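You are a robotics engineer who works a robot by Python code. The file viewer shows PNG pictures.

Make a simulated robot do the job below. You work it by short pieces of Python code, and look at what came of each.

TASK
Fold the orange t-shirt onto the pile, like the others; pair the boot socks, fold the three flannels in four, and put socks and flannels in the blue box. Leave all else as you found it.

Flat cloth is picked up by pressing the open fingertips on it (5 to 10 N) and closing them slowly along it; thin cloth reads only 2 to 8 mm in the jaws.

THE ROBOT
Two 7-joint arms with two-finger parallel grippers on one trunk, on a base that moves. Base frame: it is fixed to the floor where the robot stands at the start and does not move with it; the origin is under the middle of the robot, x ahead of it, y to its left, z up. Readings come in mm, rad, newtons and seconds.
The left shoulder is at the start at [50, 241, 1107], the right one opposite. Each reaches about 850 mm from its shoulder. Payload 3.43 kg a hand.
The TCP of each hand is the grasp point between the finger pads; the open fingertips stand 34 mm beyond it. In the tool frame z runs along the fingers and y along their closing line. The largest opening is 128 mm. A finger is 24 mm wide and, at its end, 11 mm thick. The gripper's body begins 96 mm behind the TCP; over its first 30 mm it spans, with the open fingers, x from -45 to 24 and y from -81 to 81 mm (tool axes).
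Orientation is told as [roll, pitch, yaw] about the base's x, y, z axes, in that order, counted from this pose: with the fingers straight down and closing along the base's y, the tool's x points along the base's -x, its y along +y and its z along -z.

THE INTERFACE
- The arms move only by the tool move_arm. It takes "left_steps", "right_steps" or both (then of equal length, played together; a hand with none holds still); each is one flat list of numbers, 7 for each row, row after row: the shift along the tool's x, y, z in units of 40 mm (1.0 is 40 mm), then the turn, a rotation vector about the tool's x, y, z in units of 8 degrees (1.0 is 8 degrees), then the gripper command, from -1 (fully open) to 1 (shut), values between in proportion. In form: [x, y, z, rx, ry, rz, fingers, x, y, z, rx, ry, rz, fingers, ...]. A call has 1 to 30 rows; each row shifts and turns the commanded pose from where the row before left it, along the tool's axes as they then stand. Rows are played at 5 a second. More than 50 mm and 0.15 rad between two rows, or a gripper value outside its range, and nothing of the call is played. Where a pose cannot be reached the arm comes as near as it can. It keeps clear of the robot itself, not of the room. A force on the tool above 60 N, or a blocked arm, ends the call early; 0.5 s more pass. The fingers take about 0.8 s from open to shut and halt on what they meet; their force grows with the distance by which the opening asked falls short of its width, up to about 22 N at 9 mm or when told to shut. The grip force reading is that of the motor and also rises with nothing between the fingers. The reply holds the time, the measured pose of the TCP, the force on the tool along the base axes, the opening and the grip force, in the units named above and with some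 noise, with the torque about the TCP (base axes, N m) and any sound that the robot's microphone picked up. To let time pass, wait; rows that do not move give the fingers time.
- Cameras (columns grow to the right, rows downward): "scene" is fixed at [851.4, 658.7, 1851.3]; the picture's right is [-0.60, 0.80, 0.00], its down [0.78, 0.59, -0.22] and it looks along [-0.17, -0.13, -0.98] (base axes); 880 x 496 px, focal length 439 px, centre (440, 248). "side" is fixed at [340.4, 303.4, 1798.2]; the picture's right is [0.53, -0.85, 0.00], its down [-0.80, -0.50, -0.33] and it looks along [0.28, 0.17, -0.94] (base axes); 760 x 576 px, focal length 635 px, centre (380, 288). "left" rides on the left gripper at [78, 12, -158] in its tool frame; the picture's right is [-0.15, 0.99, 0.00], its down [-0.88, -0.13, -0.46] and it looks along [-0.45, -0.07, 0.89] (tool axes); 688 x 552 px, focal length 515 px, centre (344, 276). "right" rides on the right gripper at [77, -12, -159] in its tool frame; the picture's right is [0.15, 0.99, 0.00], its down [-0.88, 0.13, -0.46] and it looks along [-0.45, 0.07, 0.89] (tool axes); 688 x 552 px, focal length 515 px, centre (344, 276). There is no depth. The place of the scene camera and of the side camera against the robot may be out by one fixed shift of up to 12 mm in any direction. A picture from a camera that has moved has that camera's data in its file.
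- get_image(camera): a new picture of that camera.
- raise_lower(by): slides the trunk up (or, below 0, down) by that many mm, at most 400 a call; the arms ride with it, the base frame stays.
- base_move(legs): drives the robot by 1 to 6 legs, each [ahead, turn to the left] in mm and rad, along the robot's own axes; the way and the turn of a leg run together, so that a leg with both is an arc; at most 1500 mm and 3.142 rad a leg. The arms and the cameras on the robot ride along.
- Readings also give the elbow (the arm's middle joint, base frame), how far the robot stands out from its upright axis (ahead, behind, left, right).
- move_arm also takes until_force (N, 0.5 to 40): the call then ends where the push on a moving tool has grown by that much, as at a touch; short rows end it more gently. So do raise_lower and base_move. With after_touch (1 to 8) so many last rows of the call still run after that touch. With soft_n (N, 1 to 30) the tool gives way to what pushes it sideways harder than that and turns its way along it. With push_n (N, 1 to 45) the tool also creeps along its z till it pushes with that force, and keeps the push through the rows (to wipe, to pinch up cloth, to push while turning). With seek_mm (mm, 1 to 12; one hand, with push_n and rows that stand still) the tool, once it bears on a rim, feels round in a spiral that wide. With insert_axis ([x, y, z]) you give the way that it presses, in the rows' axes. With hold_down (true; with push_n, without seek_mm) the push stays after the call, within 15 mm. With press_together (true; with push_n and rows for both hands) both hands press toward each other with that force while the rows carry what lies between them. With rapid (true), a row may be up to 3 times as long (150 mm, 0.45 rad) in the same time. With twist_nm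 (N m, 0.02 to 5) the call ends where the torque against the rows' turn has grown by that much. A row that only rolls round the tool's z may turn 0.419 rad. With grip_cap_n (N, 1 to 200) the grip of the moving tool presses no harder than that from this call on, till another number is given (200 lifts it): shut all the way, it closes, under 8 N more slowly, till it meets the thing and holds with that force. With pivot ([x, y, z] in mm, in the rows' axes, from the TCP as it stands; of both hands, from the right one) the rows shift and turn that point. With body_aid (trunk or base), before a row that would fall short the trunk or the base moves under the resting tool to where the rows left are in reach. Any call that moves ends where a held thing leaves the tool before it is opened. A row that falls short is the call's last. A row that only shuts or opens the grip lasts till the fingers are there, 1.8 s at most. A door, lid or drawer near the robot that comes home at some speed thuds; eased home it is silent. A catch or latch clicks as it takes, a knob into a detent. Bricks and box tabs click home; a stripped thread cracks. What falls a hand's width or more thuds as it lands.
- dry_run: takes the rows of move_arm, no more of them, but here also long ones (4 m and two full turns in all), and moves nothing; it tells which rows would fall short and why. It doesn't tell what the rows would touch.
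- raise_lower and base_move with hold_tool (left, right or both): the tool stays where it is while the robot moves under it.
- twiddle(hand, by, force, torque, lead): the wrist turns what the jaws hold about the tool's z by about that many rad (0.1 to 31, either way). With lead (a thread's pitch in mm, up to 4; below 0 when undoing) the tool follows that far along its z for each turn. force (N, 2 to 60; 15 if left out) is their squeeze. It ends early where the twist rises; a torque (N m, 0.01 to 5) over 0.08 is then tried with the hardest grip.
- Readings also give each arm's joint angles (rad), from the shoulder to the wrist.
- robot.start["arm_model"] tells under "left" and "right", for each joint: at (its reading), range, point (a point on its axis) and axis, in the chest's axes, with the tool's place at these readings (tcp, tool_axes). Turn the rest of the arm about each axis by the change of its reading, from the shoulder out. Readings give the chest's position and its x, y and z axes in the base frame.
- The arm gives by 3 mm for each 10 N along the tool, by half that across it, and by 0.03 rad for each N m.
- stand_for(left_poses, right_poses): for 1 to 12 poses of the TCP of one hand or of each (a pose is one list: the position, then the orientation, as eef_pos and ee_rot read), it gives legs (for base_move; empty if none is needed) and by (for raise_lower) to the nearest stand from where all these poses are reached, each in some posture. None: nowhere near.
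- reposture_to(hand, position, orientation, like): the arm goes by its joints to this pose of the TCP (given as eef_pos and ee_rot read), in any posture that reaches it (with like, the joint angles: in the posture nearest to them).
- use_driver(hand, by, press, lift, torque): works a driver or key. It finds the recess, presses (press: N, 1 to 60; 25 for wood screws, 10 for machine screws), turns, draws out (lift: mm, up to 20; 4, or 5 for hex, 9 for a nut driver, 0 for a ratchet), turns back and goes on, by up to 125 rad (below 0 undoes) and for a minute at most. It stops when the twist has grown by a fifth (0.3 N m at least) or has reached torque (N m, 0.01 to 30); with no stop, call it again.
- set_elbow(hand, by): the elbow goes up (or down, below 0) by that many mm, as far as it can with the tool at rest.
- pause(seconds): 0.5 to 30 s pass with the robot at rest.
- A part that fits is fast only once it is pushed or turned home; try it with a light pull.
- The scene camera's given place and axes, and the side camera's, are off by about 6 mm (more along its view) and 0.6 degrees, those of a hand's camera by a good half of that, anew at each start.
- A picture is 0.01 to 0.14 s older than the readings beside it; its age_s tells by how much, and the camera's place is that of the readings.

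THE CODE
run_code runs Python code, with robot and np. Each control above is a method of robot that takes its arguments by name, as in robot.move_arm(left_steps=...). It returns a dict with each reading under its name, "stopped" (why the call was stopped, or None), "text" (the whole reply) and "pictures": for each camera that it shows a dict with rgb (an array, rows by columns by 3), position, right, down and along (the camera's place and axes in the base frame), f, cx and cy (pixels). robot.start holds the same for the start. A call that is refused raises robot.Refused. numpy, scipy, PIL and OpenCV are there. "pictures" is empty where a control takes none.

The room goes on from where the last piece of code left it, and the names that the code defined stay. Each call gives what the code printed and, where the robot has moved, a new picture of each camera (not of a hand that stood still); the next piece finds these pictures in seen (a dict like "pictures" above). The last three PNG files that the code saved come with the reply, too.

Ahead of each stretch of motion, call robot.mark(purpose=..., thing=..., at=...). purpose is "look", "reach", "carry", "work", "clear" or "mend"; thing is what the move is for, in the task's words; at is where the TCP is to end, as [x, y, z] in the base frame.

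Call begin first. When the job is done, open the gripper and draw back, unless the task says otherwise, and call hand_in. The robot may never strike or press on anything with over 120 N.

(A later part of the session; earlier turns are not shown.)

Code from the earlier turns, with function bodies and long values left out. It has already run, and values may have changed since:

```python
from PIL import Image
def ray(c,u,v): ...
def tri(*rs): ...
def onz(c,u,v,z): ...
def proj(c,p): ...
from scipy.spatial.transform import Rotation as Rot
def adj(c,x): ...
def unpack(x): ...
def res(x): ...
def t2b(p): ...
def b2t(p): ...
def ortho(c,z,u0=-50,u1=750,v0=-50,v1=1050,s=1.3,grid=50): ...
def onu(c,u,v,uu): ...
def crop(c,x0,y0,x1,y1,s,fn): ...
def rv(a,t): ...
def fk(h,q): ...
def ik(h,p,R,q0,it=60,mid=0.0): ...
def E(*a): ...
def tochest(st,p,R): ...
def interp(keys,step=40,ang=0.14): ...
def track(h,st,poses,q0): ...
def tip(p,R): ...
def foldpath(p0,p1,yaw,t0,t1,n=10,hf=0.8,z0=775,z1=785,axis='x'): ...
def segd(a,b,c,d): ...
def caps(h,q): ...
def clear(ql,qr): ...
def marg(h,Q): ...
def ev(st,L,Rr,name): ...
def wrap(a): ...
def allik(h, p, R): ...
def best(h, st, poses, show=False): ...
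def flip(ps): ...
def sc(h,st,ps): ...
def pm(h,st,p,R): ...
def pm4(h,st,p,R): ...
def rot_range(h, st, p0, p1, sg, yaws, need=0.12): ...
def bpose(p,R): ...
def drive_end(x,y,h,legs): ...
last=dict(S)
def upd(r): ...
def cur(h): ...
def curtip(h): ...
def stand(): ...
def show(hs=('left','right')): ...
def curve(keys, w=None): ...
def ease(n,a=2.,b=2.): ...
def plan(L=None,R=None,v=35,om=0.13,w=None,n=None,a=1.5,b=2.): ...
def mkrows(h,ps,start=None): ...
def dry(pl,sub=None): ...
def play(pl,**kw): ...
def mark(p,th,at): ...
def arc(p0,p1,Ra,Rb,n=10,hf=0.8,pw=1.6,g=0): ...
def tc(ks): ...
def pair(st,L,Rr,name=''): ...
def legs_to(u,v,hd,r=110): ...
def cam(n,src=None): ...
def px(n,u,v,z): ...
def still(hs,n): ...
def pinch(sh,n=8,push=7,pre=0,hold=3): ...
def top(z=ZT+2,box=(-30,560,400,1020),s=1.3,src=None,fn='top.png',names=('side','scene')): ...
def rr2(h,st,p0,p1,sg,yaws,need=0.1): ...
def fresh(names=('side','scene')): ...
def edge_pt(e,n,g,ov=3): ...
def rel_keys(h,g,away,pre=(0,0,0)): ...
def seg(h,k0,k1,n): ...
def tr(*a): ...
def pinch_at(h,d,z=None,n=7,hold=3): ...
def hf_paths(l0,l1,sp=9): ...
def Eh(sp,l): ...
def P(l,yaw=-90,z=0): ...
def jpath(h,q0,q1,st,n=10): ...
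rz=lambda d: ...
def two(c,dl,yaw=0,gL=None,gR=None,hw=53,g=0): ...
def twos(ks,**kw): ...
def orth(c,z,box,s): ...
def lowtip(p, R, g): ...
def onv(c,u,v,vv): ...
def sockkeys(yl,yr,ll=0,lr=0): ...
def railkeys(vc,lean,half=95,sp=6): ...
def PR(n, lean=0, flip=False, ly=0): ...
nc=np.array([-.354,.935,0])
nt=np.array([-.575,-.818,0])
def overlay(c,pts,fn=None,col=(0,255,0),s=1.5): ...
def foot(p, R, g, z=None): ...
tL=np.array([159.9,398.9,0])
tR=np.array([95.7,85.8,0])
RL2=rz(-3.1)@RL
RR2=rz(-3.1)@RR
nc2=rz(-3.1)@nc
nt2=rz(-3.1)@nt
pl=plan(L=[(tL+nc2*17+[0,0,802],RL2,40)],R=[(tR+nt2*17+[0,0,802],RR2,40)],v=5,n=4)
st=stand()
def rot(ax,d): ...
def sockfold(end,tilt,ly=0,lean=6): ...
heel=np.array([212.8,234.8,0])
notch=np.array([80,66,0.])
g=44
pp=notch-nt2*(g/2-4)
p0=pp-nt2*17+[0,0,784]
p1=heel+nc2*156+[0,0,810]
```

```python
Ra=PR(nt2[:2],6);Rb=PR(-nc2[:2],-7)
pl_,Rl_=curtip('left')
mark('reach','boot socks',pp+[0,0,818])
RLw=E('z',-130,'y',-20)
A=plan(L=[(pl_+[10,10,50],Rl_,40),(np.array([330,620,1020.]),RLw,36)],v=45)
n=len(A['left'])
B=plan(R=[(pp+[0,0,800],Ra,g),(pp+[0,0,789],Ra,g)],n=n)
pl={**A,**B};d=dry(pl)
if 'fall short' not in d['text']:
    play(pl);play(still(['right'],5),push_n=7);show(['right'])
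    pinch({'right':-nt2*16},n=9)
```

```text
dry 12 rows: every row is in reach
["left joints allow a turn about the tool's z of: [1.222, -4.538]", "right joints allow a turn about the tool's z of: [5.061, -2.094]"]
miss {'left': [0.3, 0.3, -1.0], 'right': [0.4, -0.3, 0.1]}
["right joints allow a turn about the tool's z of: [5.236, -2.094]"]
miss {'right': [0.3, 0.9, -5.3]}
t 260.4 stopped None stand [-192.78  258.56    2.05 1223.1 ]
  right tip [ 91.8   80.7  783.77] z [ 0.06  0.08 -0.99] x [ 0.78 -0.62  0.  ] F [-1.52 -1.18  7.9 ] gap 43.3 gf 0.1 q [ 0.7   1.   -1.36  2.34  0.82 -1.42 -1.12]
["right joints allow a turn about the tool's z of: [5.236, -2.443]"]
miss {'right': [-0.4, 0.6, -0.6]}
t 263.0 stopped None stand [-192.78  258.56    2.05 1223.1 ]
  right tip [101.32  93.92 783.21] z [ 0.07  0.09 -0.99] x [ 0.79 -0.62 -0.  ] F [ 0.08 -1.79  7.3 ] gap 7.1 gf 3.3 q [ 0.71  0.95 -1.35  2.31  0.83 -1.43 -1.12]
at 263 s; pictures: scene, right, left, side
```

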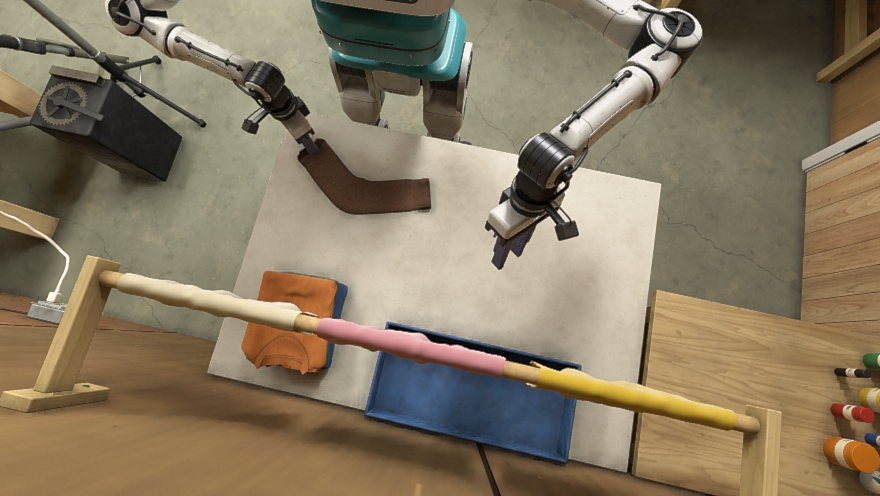

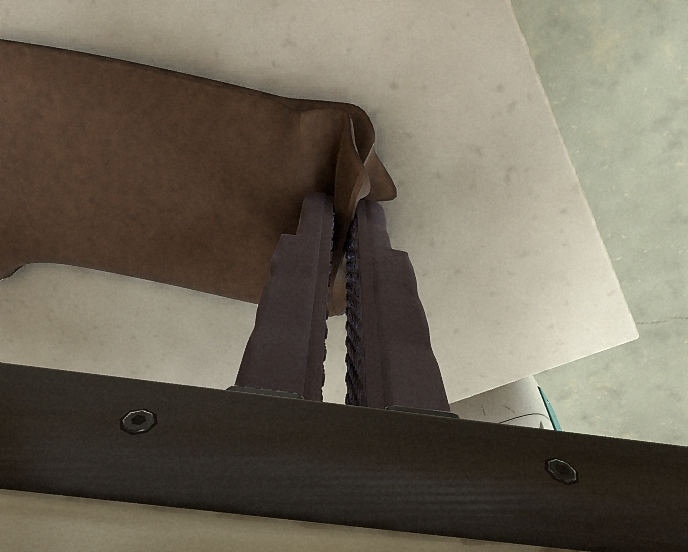

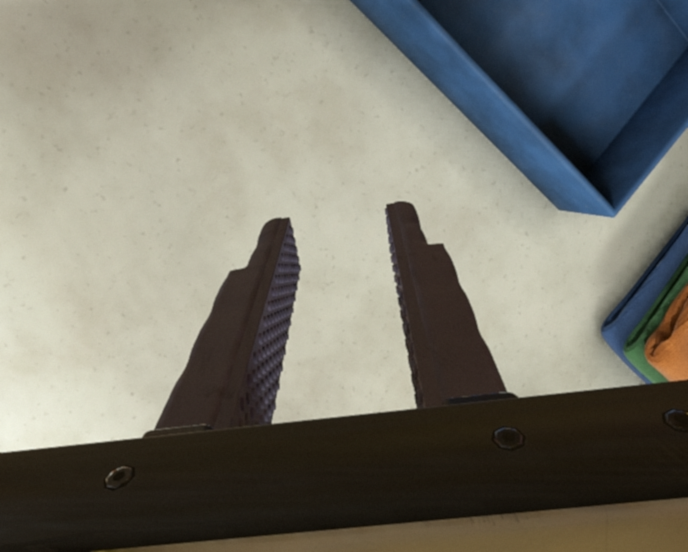

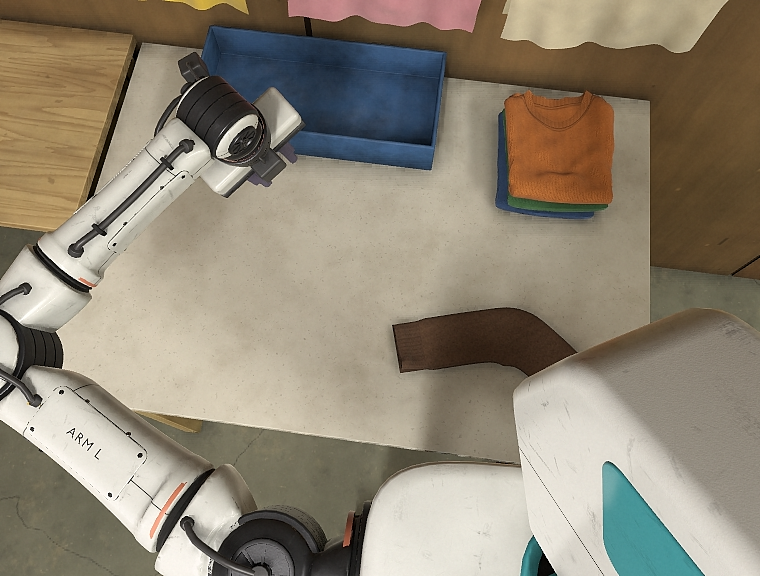

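```python
p0,_=curtip('right')
ks=arc(p0,p1,Ra,Rb,n=12,hf=0.85)
mark('work','boot socks',p1+[0,0,34])
full=plan(R=ks[1:],v=22);d=dry(full)
n=len(full['right']);k=int(n*0.42)
if 'fall short' not in d['text']:
    play({'right':full['right'][:k]});show(['right'])
```

```text
dry 21 rows: every row is in reach
["right joints allow a turn about the tool's z of: [4.189, -1.92]"]
miss {'right': [0.6, -0.3, -2.3]}
t 265.6 stopped None stand [-192.82  258.47    2.05 1223.3 ]
  right tip [123.38 190.24 894.22] z [ 0.03  0.01 -1.  ] x [ 0.94 -0.34  0.02] F [-0.16 -0.37 -3.2 ] gap 6.7 gf 2.1 q [ 1.13  0.51 -1.36  2.22  1.22 -1.77 -1.14]
at 266 s; pictures: scene, right, side
```

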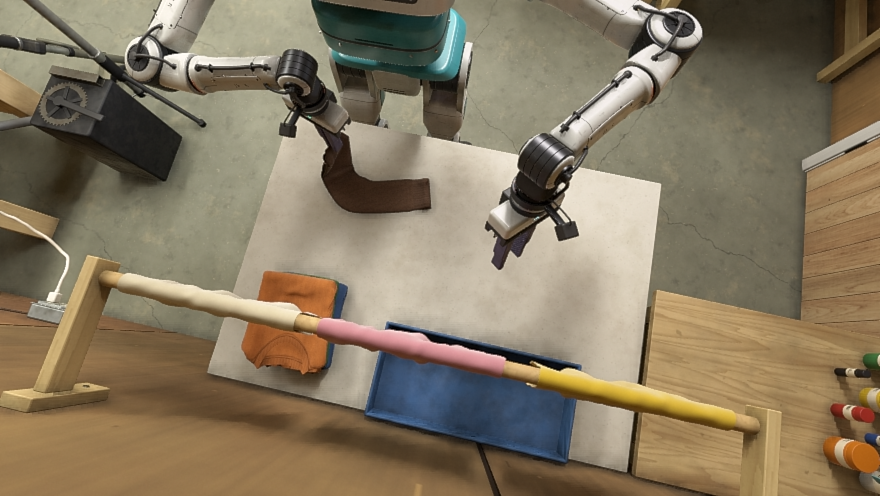

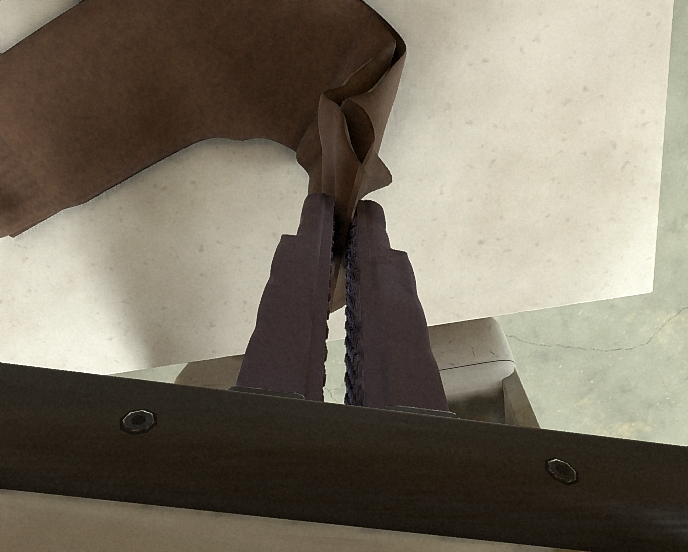

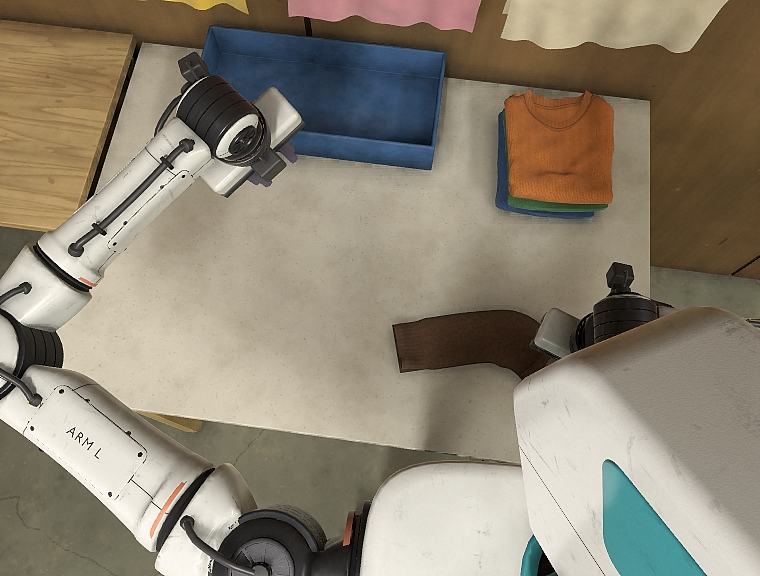

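```python
play({'right':full['right'][k:]});show(['right'])
top(z=790,box=(0,330,150,500),s=2.4,src=fresh(),fn='t0.png')
```

```text
["right joints allow a turn about the tool's z of: [2.618, -1.047]"]
miss {'right': [-0.1, 0.7, -0.1]}
t 269.3 stopped None stand [-192.78  258.56    2.05 1222.9 ]
  right tip [165.42 384.13 809.94] z [ 0.04 -0.11 -0.99] x [0.95 0.31 0.  ] F [-0.71 -0.12  0.2 ] gap 4.9 gf 21.9 q [ 1.21 -0.23 -1.66  1.28  1.2  -1.58 -1.87]
at 269 s; pictures: scene, right, side, t0.png
```

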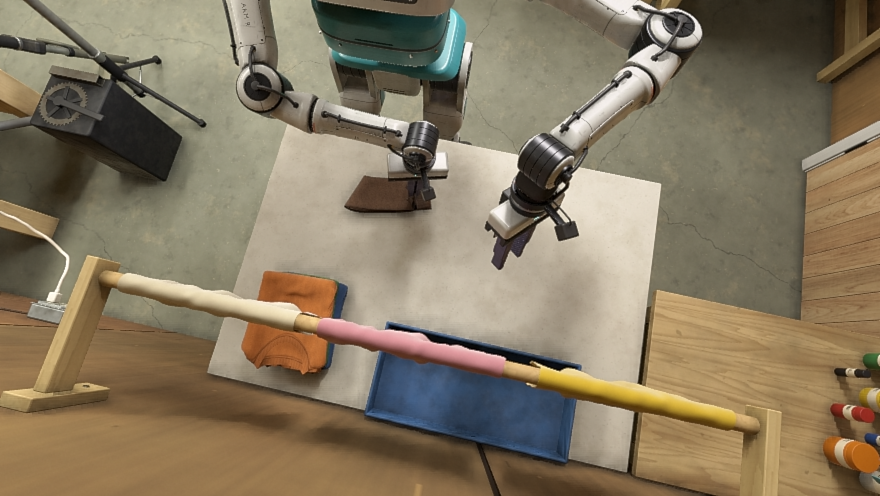

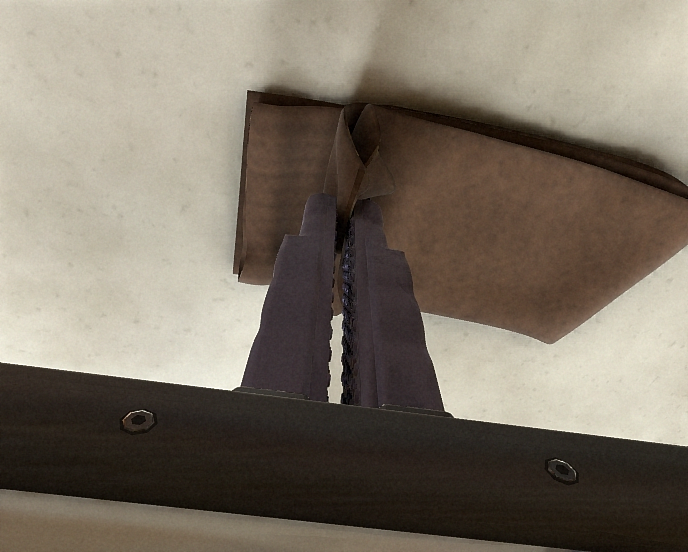

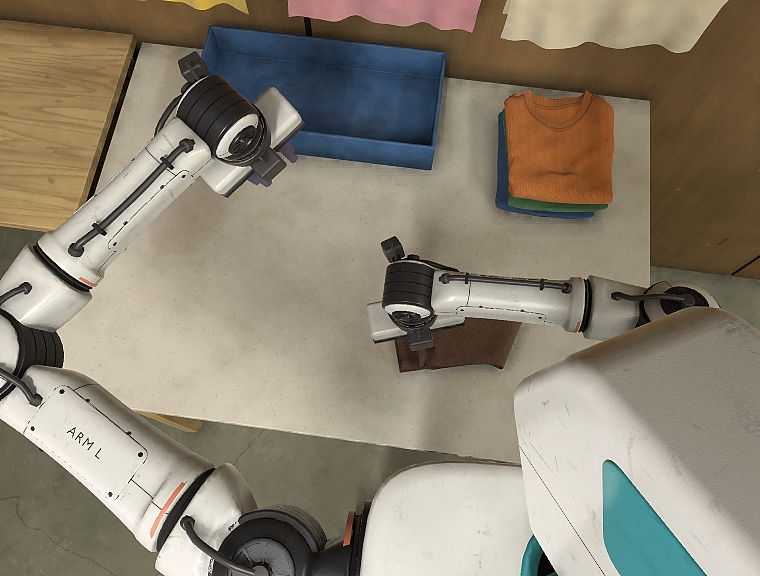

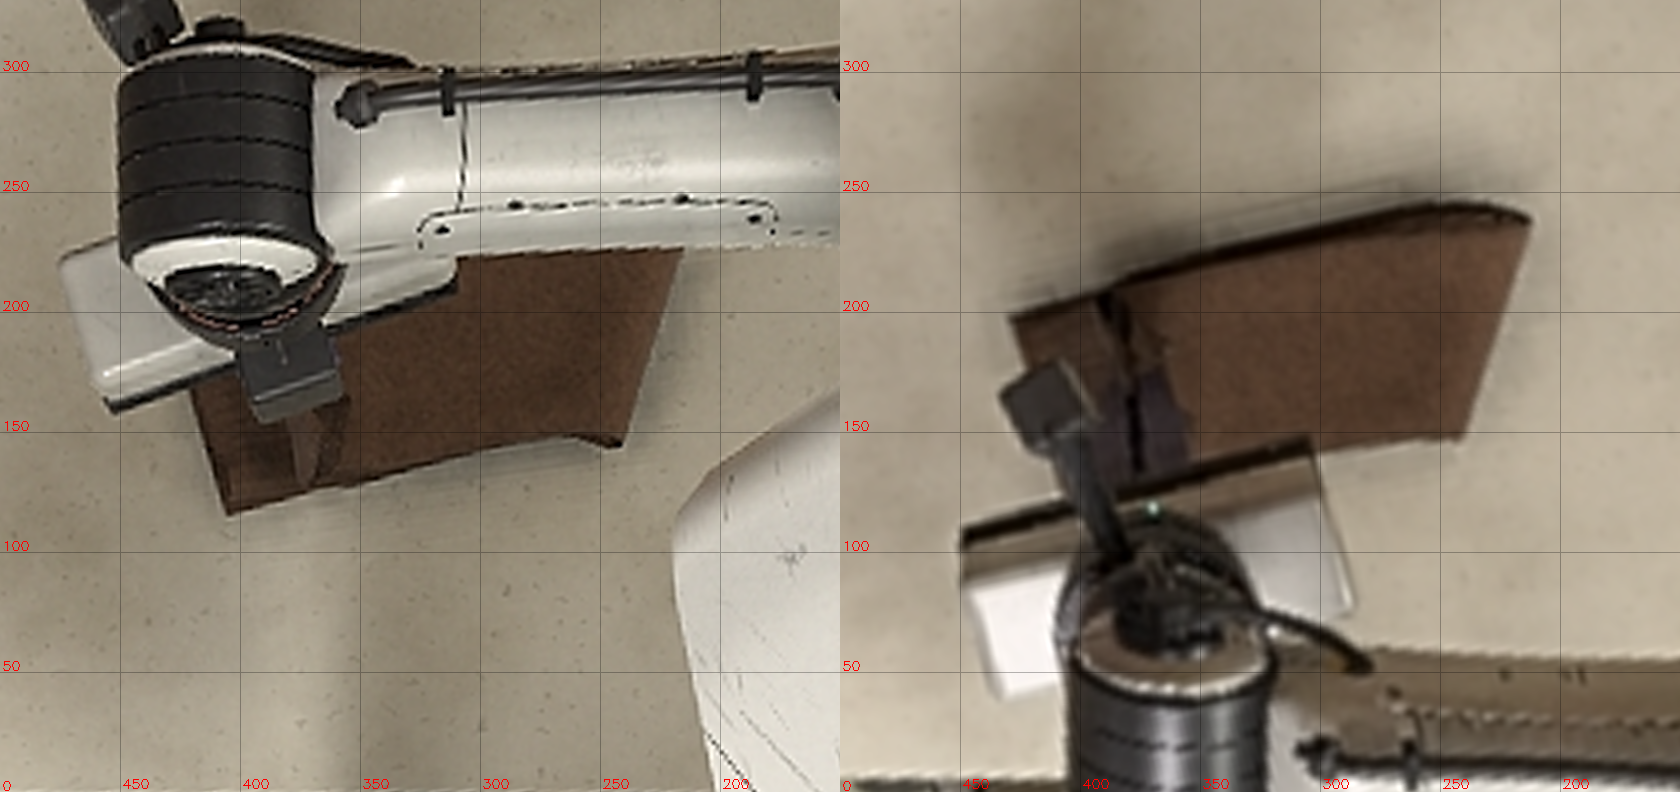

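```python
p,R=curtip('right')
Rc=PR(-nc2[:2],-2)
mark('clear','boot socks',p+nc2*48+[0,0,40])
pl={'right':[(p+nc2*4+[0,0,1],R,13),(p+nc2*9+[0,0,2],R,22),(p+nc2*13+[0,0,2],R,26)]+seg('right',(p+nc2*13+[0,0,2],R,26),(p+nc2*48+[0,0,4],Rc,26),4)}
d=dry(pl)
if 'fall short' not in d['text']: play(pl);show(['right'])
```

```text
dry 7 rows: right hand would fall short: row 6, 7 (row 6: the arm would meet the robot's body; short by 8.0 mm and 0.017 rad; the last pose is in reach with the trunk moved by -50.0 mm; with body_aid the robot looks for a place from which the rows are in reach)
at 269 s; pictures: scene, side
```

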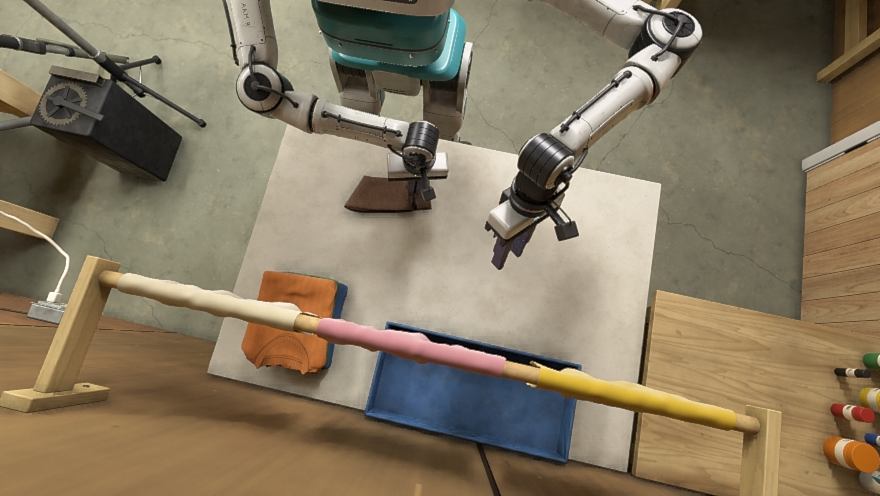

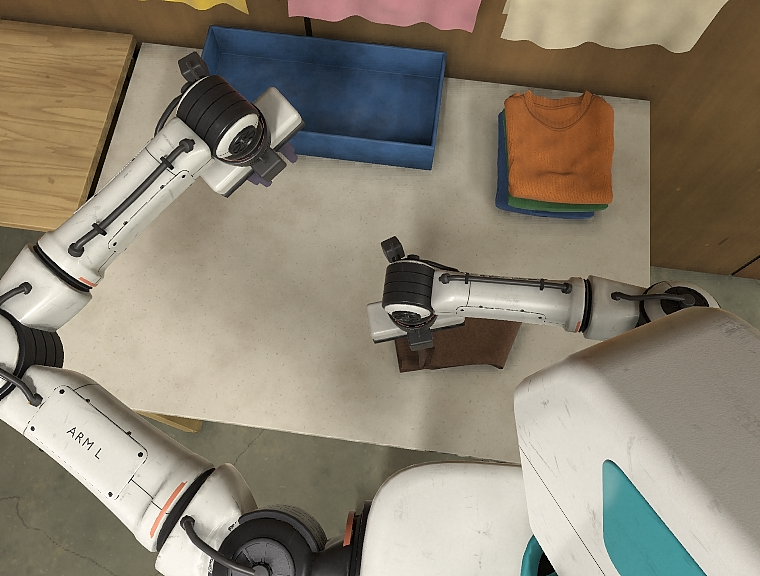

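```python
Rc=PR(-nc2[:2],3)
Rm=PR(-nc2[:2],-5)
pl={'right':[(p+nc2*4+[0,0,1],R,13),(p+nc2*9+[0,0,2],Rm,22),(p+nc2*13+[0,0,2],Rm,26)]+seg('right',(p+nc2*13+[0,0,2],Rm,26),(p+nc2*48+[0,0,4],Rc,26),4)}
d=dry(pl)
if 'fall short' not in d['text']: play(pl);show(['right'])
```

```text
dry 7 rows: every row is in reach
["right joints allow a turn about the tool's z of: [2.094, -1.047]"]
miss {'right': [0.6, 0.1, 0.2]}
t 271.2 stopped None stand [-192.78  258.56    2.05 1222.9 ]
  right tip [151.46 429.99 814.15] z [-0.01  0.05 -1.  ] x [0.95 0.3  0.  ] F [2.59 1.14 0.8 ] gap 26.5 gf 0.0 q [ 1.17 -0.23 -1.6   1.28  1.2  -1.47 -1.89]
at 271 s; pictures: scene, right, side
```

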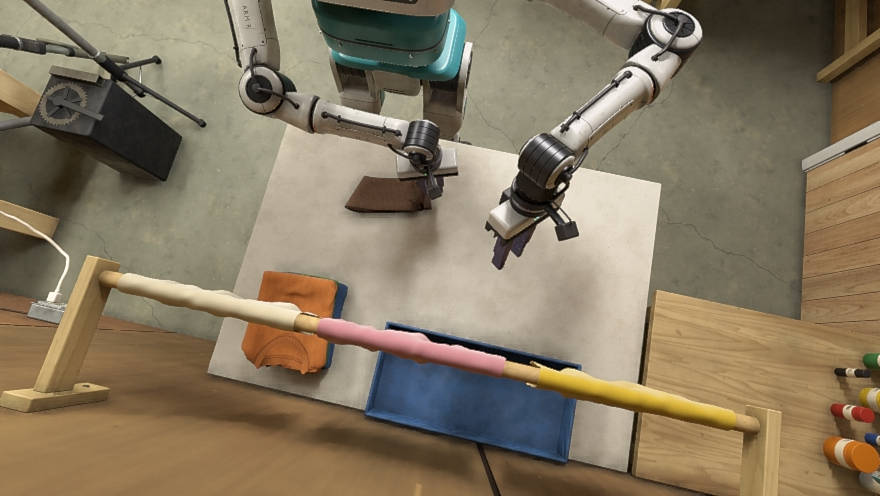

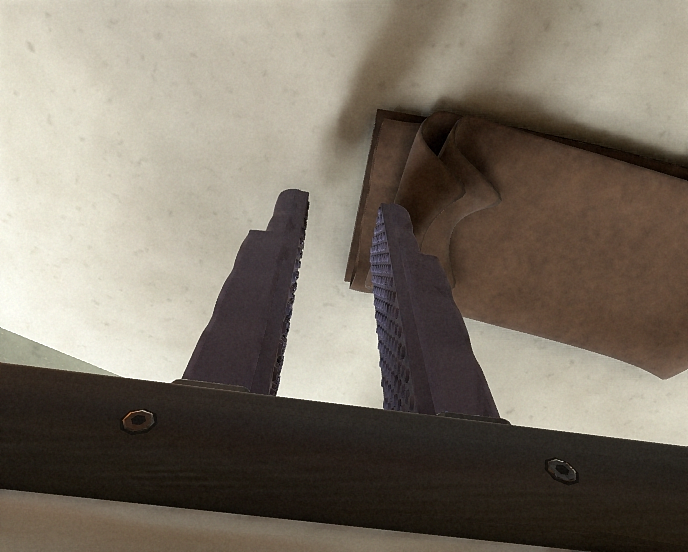

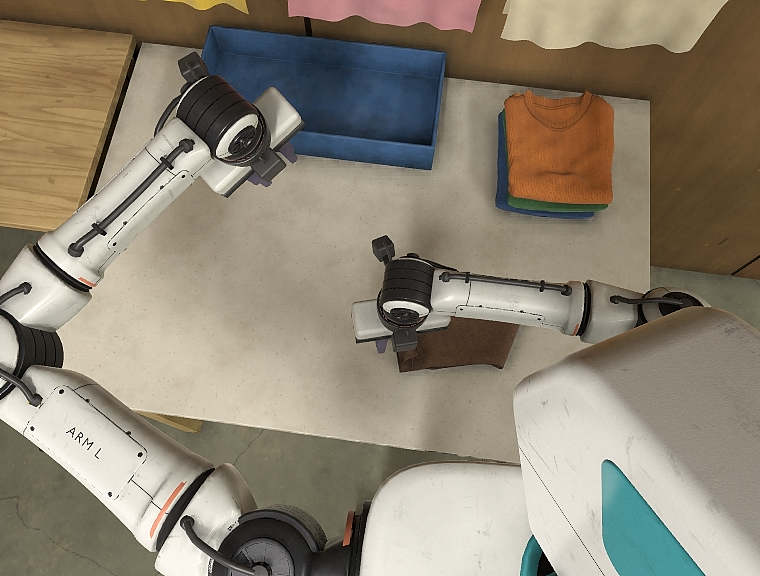

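```python
LEAN=45
RLr=P(LEAN,-90);RRr=P(LEAN,90);za=RLr[:,2]
rail=np.array([531,0,1238.])
def railpt(v,d): return rail+[0,v,0]+za*d
pr_,Rr_=curtip('right')
vc=212;hw=85
pl=plan(L=[(np.array([370,480,1200.]),P(35,-100),46),(railpt(vc+hw,-130)+[0,20,-5],RLr,50),(railpt(vc+hw,-60),RLr,50)],
        R=[(pr_+[20,-25,60],E('z',190,'y',-5),30),(np.array([330,200,1120.]),P(35,120),46),(railpt(vc-hw,-130)+[0,0,-5],RRr,50),(railpt(vc-hw,-60),RRr,50)],v=45,om=.14)
d=dry(pl)
QL,eL=track('left',stand(),tc(pl['left']),last['left_joint angles']);QR,eR=track('right',stand(),tc(pl['right']),last['right_joint angles'])
print([round(clear(a,b)) for a,b in zip(QL,QR)]);print(eL.max(0),eR.max(0));print(QL[-1],QR[-1])
for a,b in zip(pl['left'],pl['right']): print(a[0].round(),b[0].round())
```

```text
dry 23 rows: every row is in reach
[148, 146, 146, 152, 147, 144, 144, 145, 145, 146, 147, 145, 138, 130, 121, 114, 110, 99, 91, 83, 76, 71, 70]
[0.01 0.  ] [0.1 0. ]
[ 2.09  0.09 -1.58  1.02  1.37 -1.38 -0.65] [ 2.11  0.46 -1.61  1.3   1.38 -1.39 -0.68]
[ 331.  616. 1026.] [155. 426. 825.]
[ 334.  603. 1047.] [164. 414. 856.]
[ 337.  589. 1068.] [176. 399. 884.]
[ 340.  575. 1088.] [189. 382. 910.]
[ 344.  561. 1107.] [202. 363. 934.]
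[ 349.  546. 1126.] [217. 342. 958.]
[ 353.  531. 1145.] [233. 319. 980.]
[ 358.  516. 1162.] [ 249.  297. 1002.]
[ 363.  500. 1180.] [ 265.  274. 1025.]
[ 369.  484. 1196.] [ 282.  253. 1047.]
[ 374.  467. 1213.] [ 298.  233. 1070.]
[ 380.  447. 1231.] [ 314.  215. 1094.]
[ 386.  427. 1250.] [ 330.  200. 1120.]
[ 393.  405. 1268.] [ 345.  186. 1150.]
[ 400.  384. 1286.] [ 359.  172. 1187.]
[ 408.  364. 1301.] [ 373.  159. 1225.]
[ 417.  346. 1313.] [ 387.  146. 1262.]
[ 427.  330. 1321.] [ 402.  136. 1294.]
[ 437.  318. 1325.] [ 419.  130. 1316.]
[ 451.  309. 1319.] [ 438.  127. 1325.]
[ 469.  302. 1303.] [ 461.  127. 1312.]
[ 484.  298. 1286.] [ 482.  127. 1289.]
[ 489.  297. 1280.] [ 489.  127. 1280.]
at 271 s; pictures: scene, side
```

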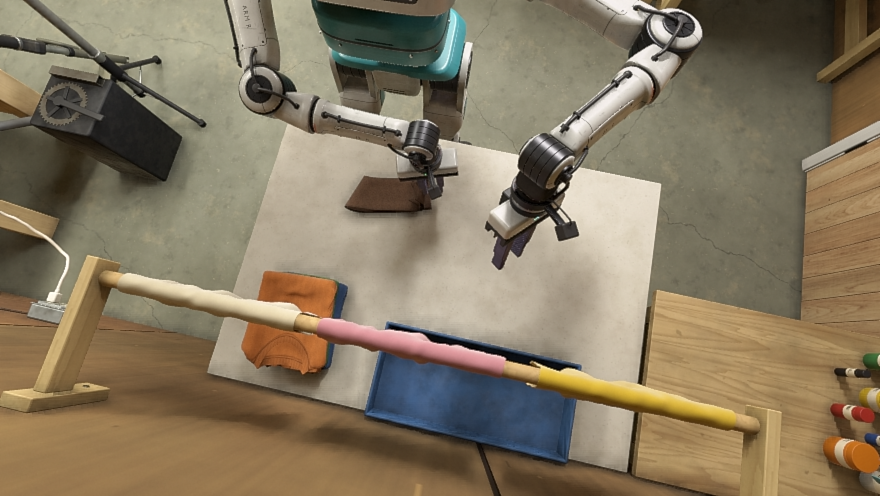

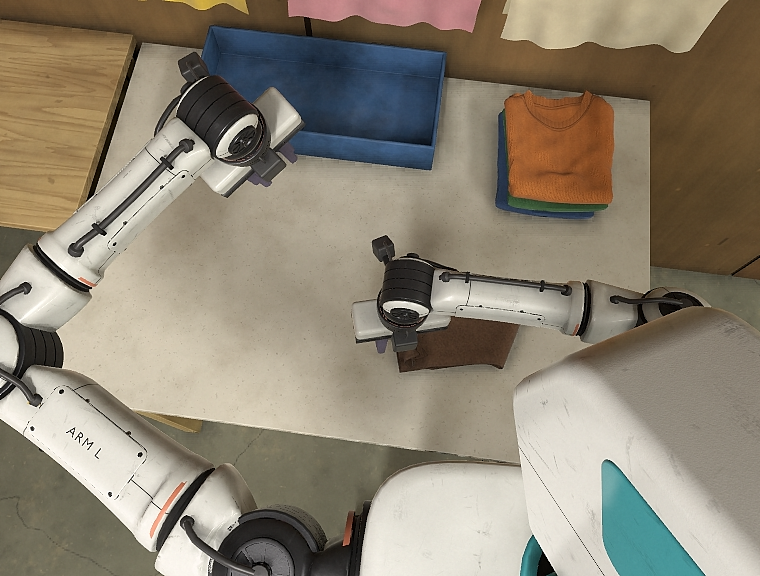

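```python
pl=plan(L=[(np.array([380,470,1190.]),P(35,-100),46),(railpt(vc+hw,-88)+[0,15,-8],RLr,50),(railpt(vc+hw,-55),RLr,50)],
        R=[(pr_+[20,-25,60],E('z',190,'y',-5),30),(np.array([340,200,1110.]),P(35,120),46),(railpt(vc-hw,-88)+[0,0,-8],RRr,50),(railpt(vc-hw,-55),RRr,50)],v=45,om=.14)
d=dry(pl)
mark('reach','cream flannel',railpt(vc+hw,-30))
if 'fall short' not in d['text']: play(pl);show()
```

```text
dry 21 rows: every row is in reach
["left joints allow a turn about the tool's z of: [2.269, -3.84]", "right joints allow a turn about the tool's z of: [4.538, -2.269]"]
miss {'left': [-0.0, 0.1, -0.2], 'right': [-0.7, -0.1, 0.2]}
t 275.9 stopped None stand [-192.78  258.56    2.05 1222.5 ]
  left tip [ 492.08  297.08 1276.67] z [ 0.71  0.   -0.71] x [-0.  1.  0.] F [ 3.25 -0.58 -0.3 ] gap 50.1 gf 0.1 q [ 1.98  0.07 -1.39  1.    1.19 -1.48 -0.69]
  right tip [ 491.43  126.91 1277.1 ] z [ 0.71 -0.   -0.71] x [-0. -1.  0.] F [-1.06  1.79 -1.5 ] gap 50.8 gf 0.0 q [ 1.83  0.4  -1.15  1.29  1.03 -1.63 -0.77]
at 276 s; pictures: scene, right, left, side
```

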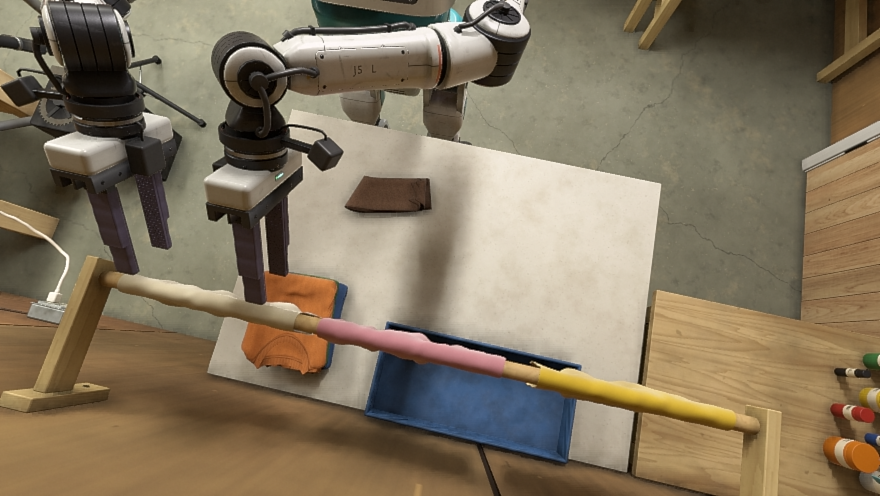

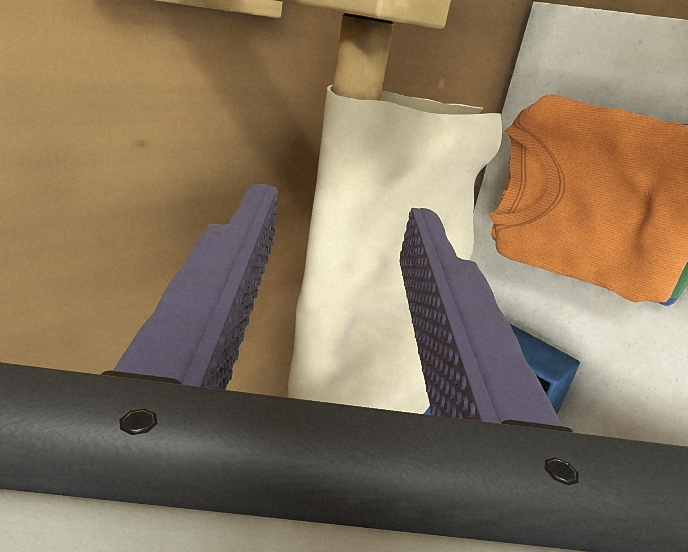

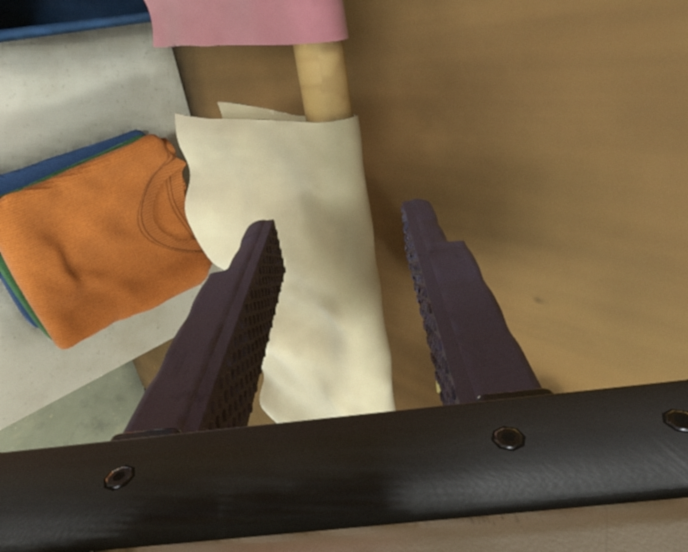

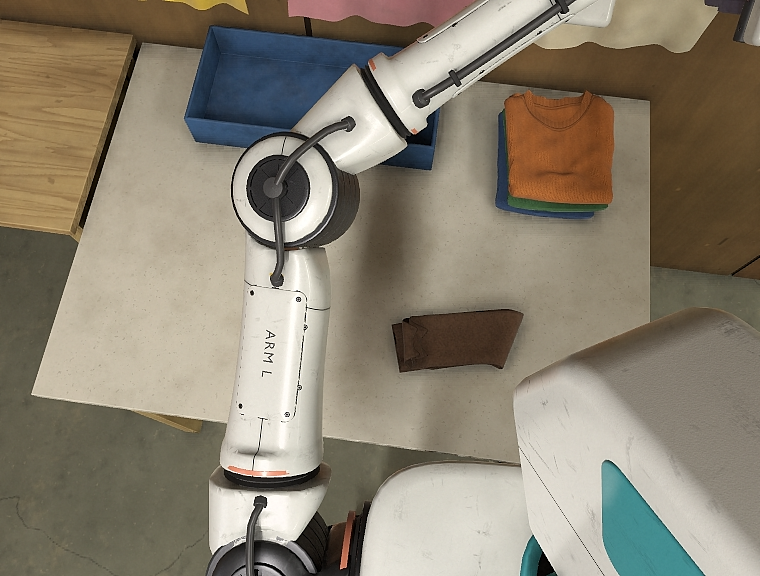

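```python
def trray(c,x,y):
    o,d=ray(c,x,y);o2=b2t(o);return o2,b2t(o+d)-o2
def railfit(obs):
    # obs: (cam, x, y) on the rail's centre line; rail parallel to v -> 2D crossing in (u,z)
    A=[];b=[]
    for c,x,y in obs:
        o,d=trray(c,x,y);n=np.array([d[2],-d[0]]);n/=np.linalg.norm(n);A.append(n);b.append(n@o[[0,2]])
    A=np.array(A);b=np.array(b);s=np.linalg.lstsq(A,b,rcond=None)[0];return s,A@s-b
Lc,Rc_=seen['left'],seen['right'];Sc=cam('scene')
print(b2t(Sc['position']),b2t(Lc['position']),b2t(Rc_['position']))
print(railfit([(Lc,317,46),(Lc,327.5,118),(Sc,307,323)]))
print(railfit([(Rc_,366,25),(Rc_,357.5,92),(Sc,112,280)]))
def ang(c,a,b):
    da=trray(c,*a)[1][[0,2]];db=trray(c,*b)[1][[0,2]];return np.arccos(da@db/np.linalg.norm(da)/np.linalg.norm(db))
print('rail angle',ang(Lc,(294,46),(340,42)),ang(Rc_,(333,92),(382,98)))
print('L front',onu(Lc,175,114,520),'back',onu(Lc,218,102,545),'fold end',onu(Lc,335,121,528))
print('R front',onu(Rc_,501,114,520),'back',onu(Rc_,483,108,545),'fold end',onu(Rc_,350,98,528))
crop(Lc,150,20,400,170,4,'a.png');crop(Rc_,300,0,550,150,4,'b.png');crop(Sc,60,230,360,380,4,'c.png')
```

```text
[ 521.17  528.54 1852.58] [ 364.61  374.35 1420.5 ] [ 362.79   50.69 1421.1 ]
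(array([ 531.88, 1233.44]), array([ 0.18, -0.18,  0.  ]))
(array([ 533.6 , 1236.15]), array([ 0.39, -0.39,  0.  ]))
rail angle 0.08152339041034526 0.09106902045596939
L front [ 520.    334.52 1105.72] back [ 545.    336.56 1117.59] fold end [ 528.    331.75 1242.27]
R front [ 520.     90.05 1119.92] back [ 545.     92.05 1098.75] fold end [ 528.     83.24 1245.94]
at 276 s; pictures: a.png, b.png, c.png
```

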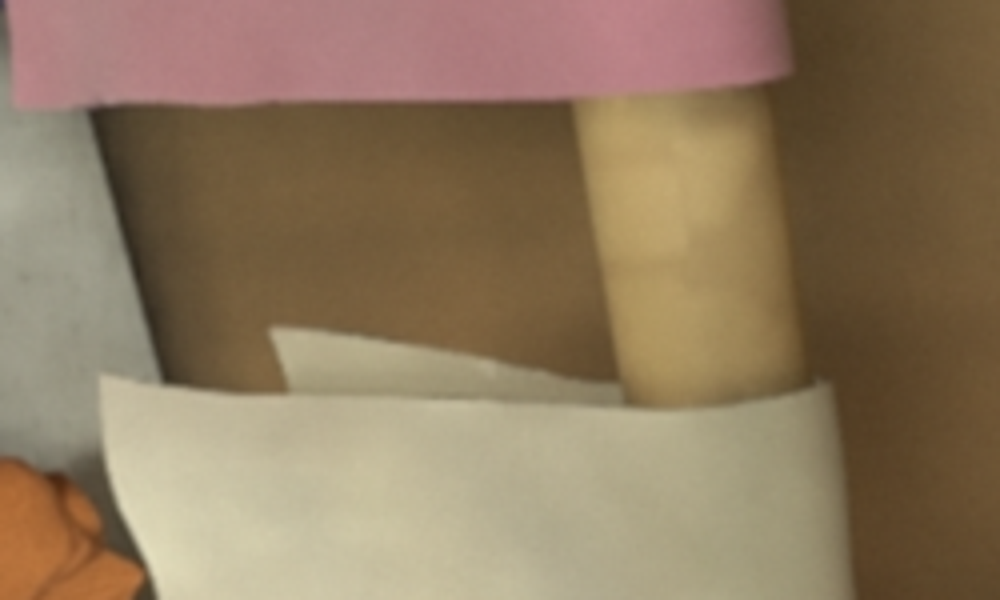

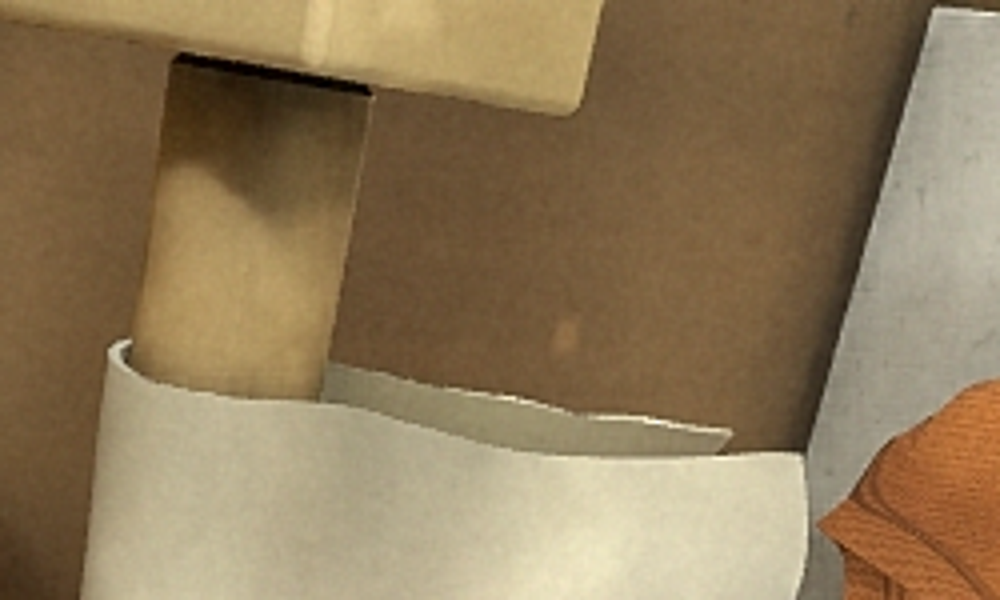

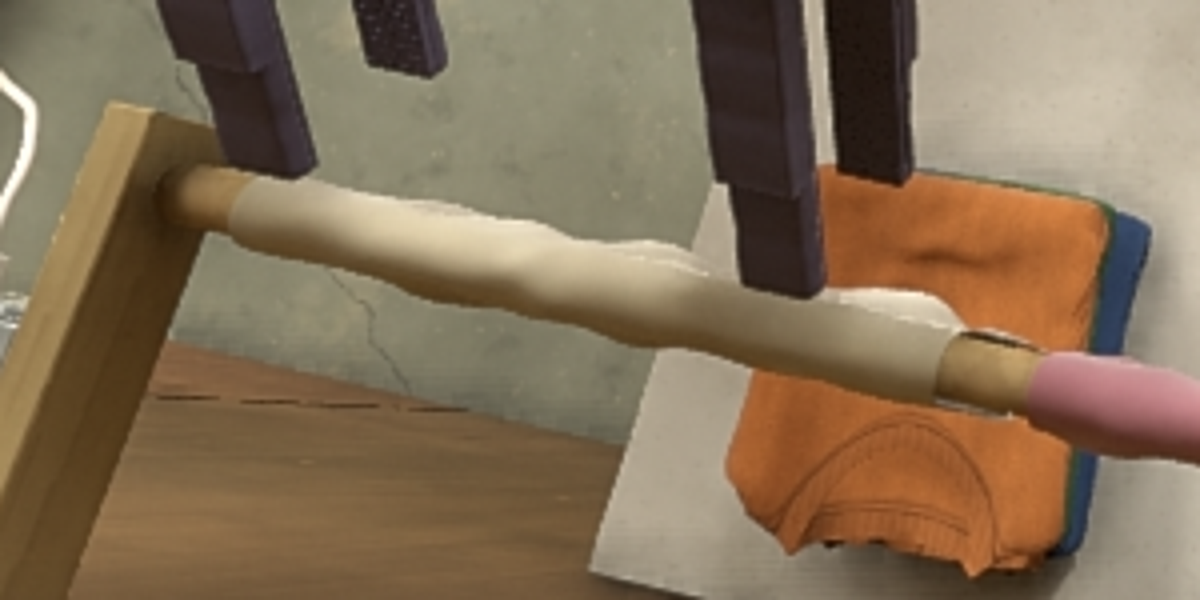

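```python
rail=np.array([530.5,0,1236.5]);yu=np.array([np.cos(np.radians(LEAN)),0,np.sin(np.radians(LEAN))])
vc=207.5
def rp(h,d,e=0): return railpt(vc+(hw if h=='left' else -hw),d)+yu*e
RH={'left':RLr,'right':RRr}
def rrows(lst): return {h:[(rp(h,d,e),RH[h],g) for d,e,g in lst] for h in RH}
mark('reach','cream flannel',rp('left',-19))
pl=rrows([(-42,-2,52),(-24,-4,52),(-8,-4,52),(5,-4,52),(13,-4,52),(15,-4,50)])
play(pl,until_force=None) if False else play(pl)
show()
play(rrows([(15,-4,0)]*5),grip_cap_n=8);show()
```

```text
["left joints allow a turn about the tool's z of: [2.269, -3.84]", "right joints allow a turn about the tool's z of: [4.538, -2.269]"]
miss {'left': [0.2, -0.5, 0.7], 'right': [-0.3, -0.0, -0.3]}
t 277.6 stopped None stand [-192.78  258.56    2.05 1222.4 ]
  left tip [ 538.43  292.04 1223.72] z [ 0.71  0.   -0.71] x [-0.  1.  0.] F [3.68 0.87 1.  ] gap 50.1 gf 0.0 q [ 1.88 -0.01 -1.42  0.82  1.13 -1.34 -0.76]
  right tip [ 537.99  122.48 1222.8 ] z [ 0.71 -0.   -0.71] x [-0. -1.  0.] F [ 0.97  3.62 -1.6 ] gap 50.8 gf 0.1 q [ 1.73  0.37 -1.18  1.18  0.97 -1.48 -0.82]
["left joints allow a turn about the tool's z of: [2.269, -3.84]", "right joints allow a turn about the tool's z of: [4.538, -2.269]"]
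miss {'left': [1.3, 0.2, 0.9], 'right': [0.4, -0.3, 0.6]}
t 279.3 stopped None stand [-192.69  258.52    2.05 1222.6 ]
  left tip [ 539.55  292.74 1223.99] z [ 0.71 -0.   -0.7 ] x [-0.    1.   -0.01] F [5.79 0.69 3.7 ] gap 30.5 gf 1.8 q [ 1.87  0.01 -1.41  0.84  1.12 -1.33 -0.75]
  right tip [ 538.73  122.17 1223.7 ] z [ 0.71  0.   -0.71] x [-0.   -1.   -0.01] F [ 2.09  2.46 -0.2 ] gap 32.8 gf 3.1 q [ 1.73  0.38 -1.18  1.18  0.97 -1.48 -0.82]
at 279 s; pictures: scene, right, left, side
```

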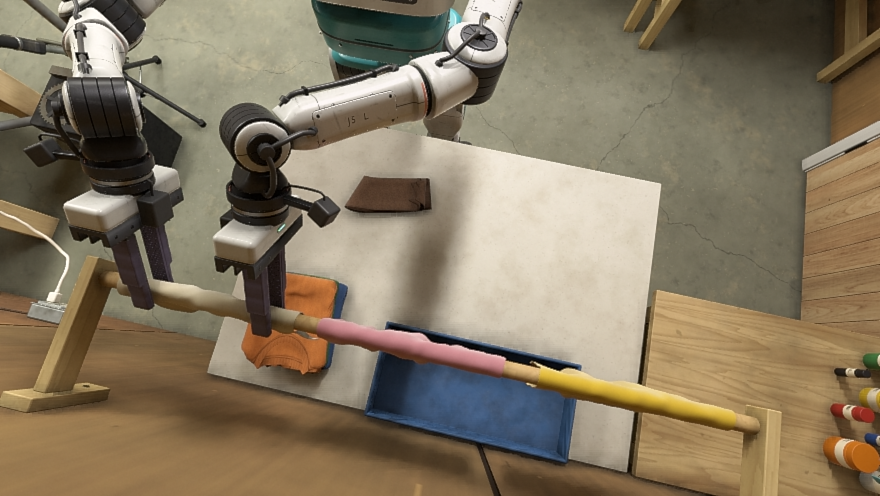

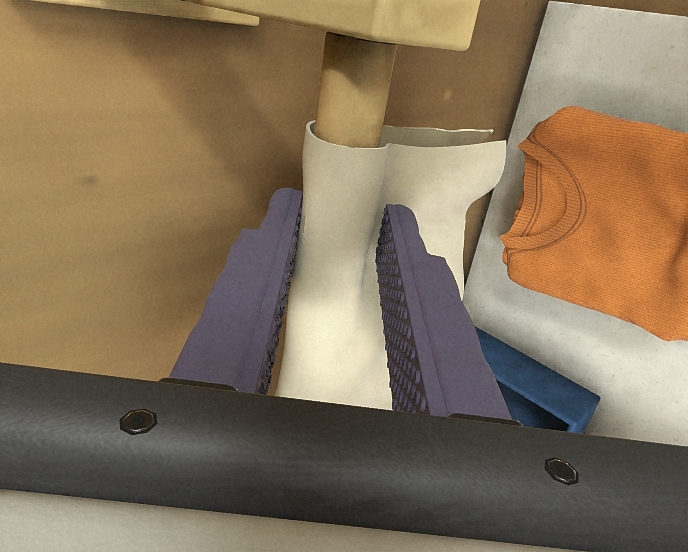

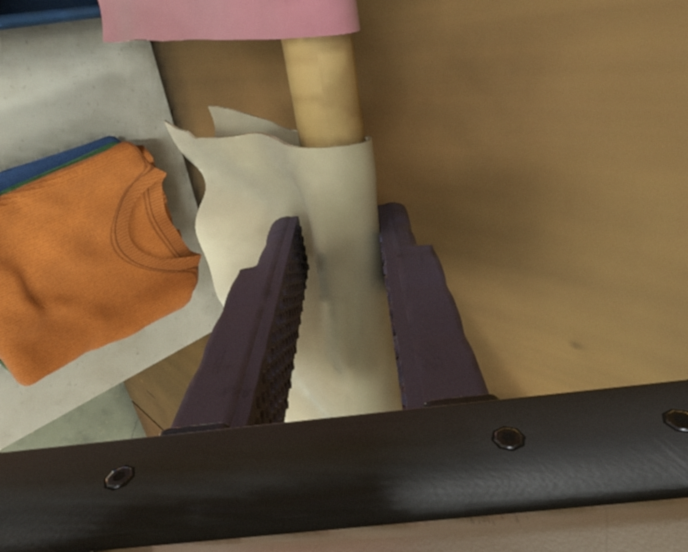

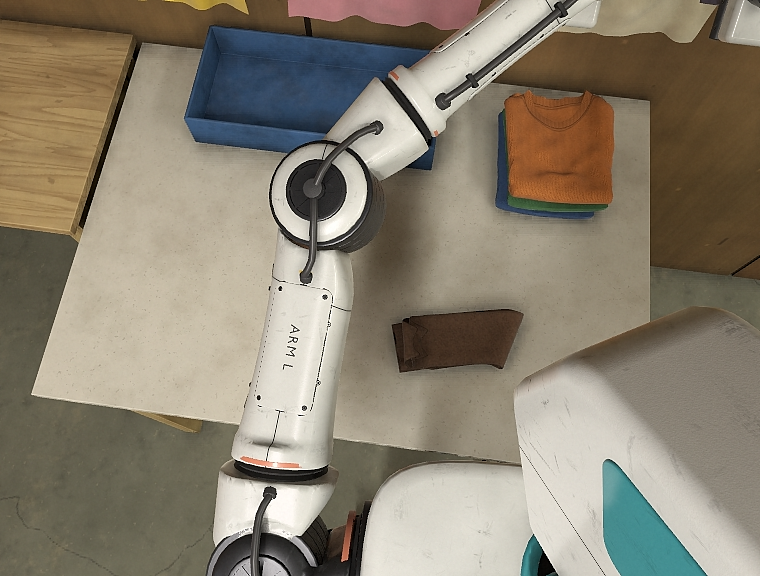

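```python
mark('reach','cream flannel',rp('left',-56))
play(rrows([(12,-4.5,0),(8,-4.5,0),(4,-4.5,0),(4,-2,0),(4,0,0),(4,0,0),(4,0,0)]));show()
S1=fresh(('left','right'))
Image.fromarray(np.hstack([S1['left']['rgb'],S1['right']['rgb']])).save('a.png')
if max(last['left_finger_gap'],last['right_finger_gap'])<29:
    play(rrows([(d_,0,0) for d_ in(1,-2,-4,-6,-8,-10,-12,-14,-16,-19,-22,-22)]));show()
```

```text
["left joints allow a turn about the tool's z of: [2.269, -3.84]", "right joints allow a turn about the tool's z of: [4.538, -2.269]"]
miss {'left': [1.4, 1.4, -0.4], 'right': [1.8, 0.2, -0.3]}
t 281.2 stopped None stand [-192.91  258.51    2.05 1223.2 ]
  left tip [ 534.72  293.86 1233.29] z [ 0.71  0.   -0.7 ] x [0. 1. 0.] F [7.87 3.38 2.9 ] gap 23.9 gf 6.8 q [ 1.9   0.01 -1.43  0.85  1.15 -1.35 -0.75]
  right tip [ 535.11  122.7  1233.4 ] z [ 0.71 -0.   -0.71] x [-0. -1.  0.] F [ 3.97 -0.68  0.  ] gap 23.9 gf 6.4 q [ 1.75  0.37 -1.17  1.18  0.98 -1.5  -0.83]
STOPPED stopped in row 9 (left hand): the held thing left the tool; the commanded pose is now the measured one
["left joints allow a turn about the tool's z of: [2.269, -3.84]", "right joints allow a turn about the tool's z of: [4.538, -2.269]", 'stopped in row 9 (left hand): the held thing left the tool; the commanded pose is now the measured one']
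miss {'left': [1.6, -1.5, -4.7], 'right': [1.9, 0.3, -4.2]}
t 284.6 stopped stopped in row 9 (left hand): the held thing left the tool; the commanded pose is now the measured one stand [-192.78  258.56    2.05 1223.3 ]
  left tip [ 516.54  291.03 1247.38] z [ 0.7   0.   -0.71] x [-0.  1.  0.] F [ 3.19 -0.22  0.3 ] gap 8.1 gf 0.3 q [ 1.93  0.03 -1.42  0.9   1.16 -1.4  -0.73]
  right tip [ 516.86  122.79 1247.83] z [ 0.7   0.   -0.71] x [-0. -1. -0.] F [ 1.69  3.52 -0.9 ] gap 2.4 gf 6.1 q [ 1.77  0.39 -1.15  1.23  1.   -1.56 -0.81]
at 285 s; pictures: scene, right, left, side, a.png
```

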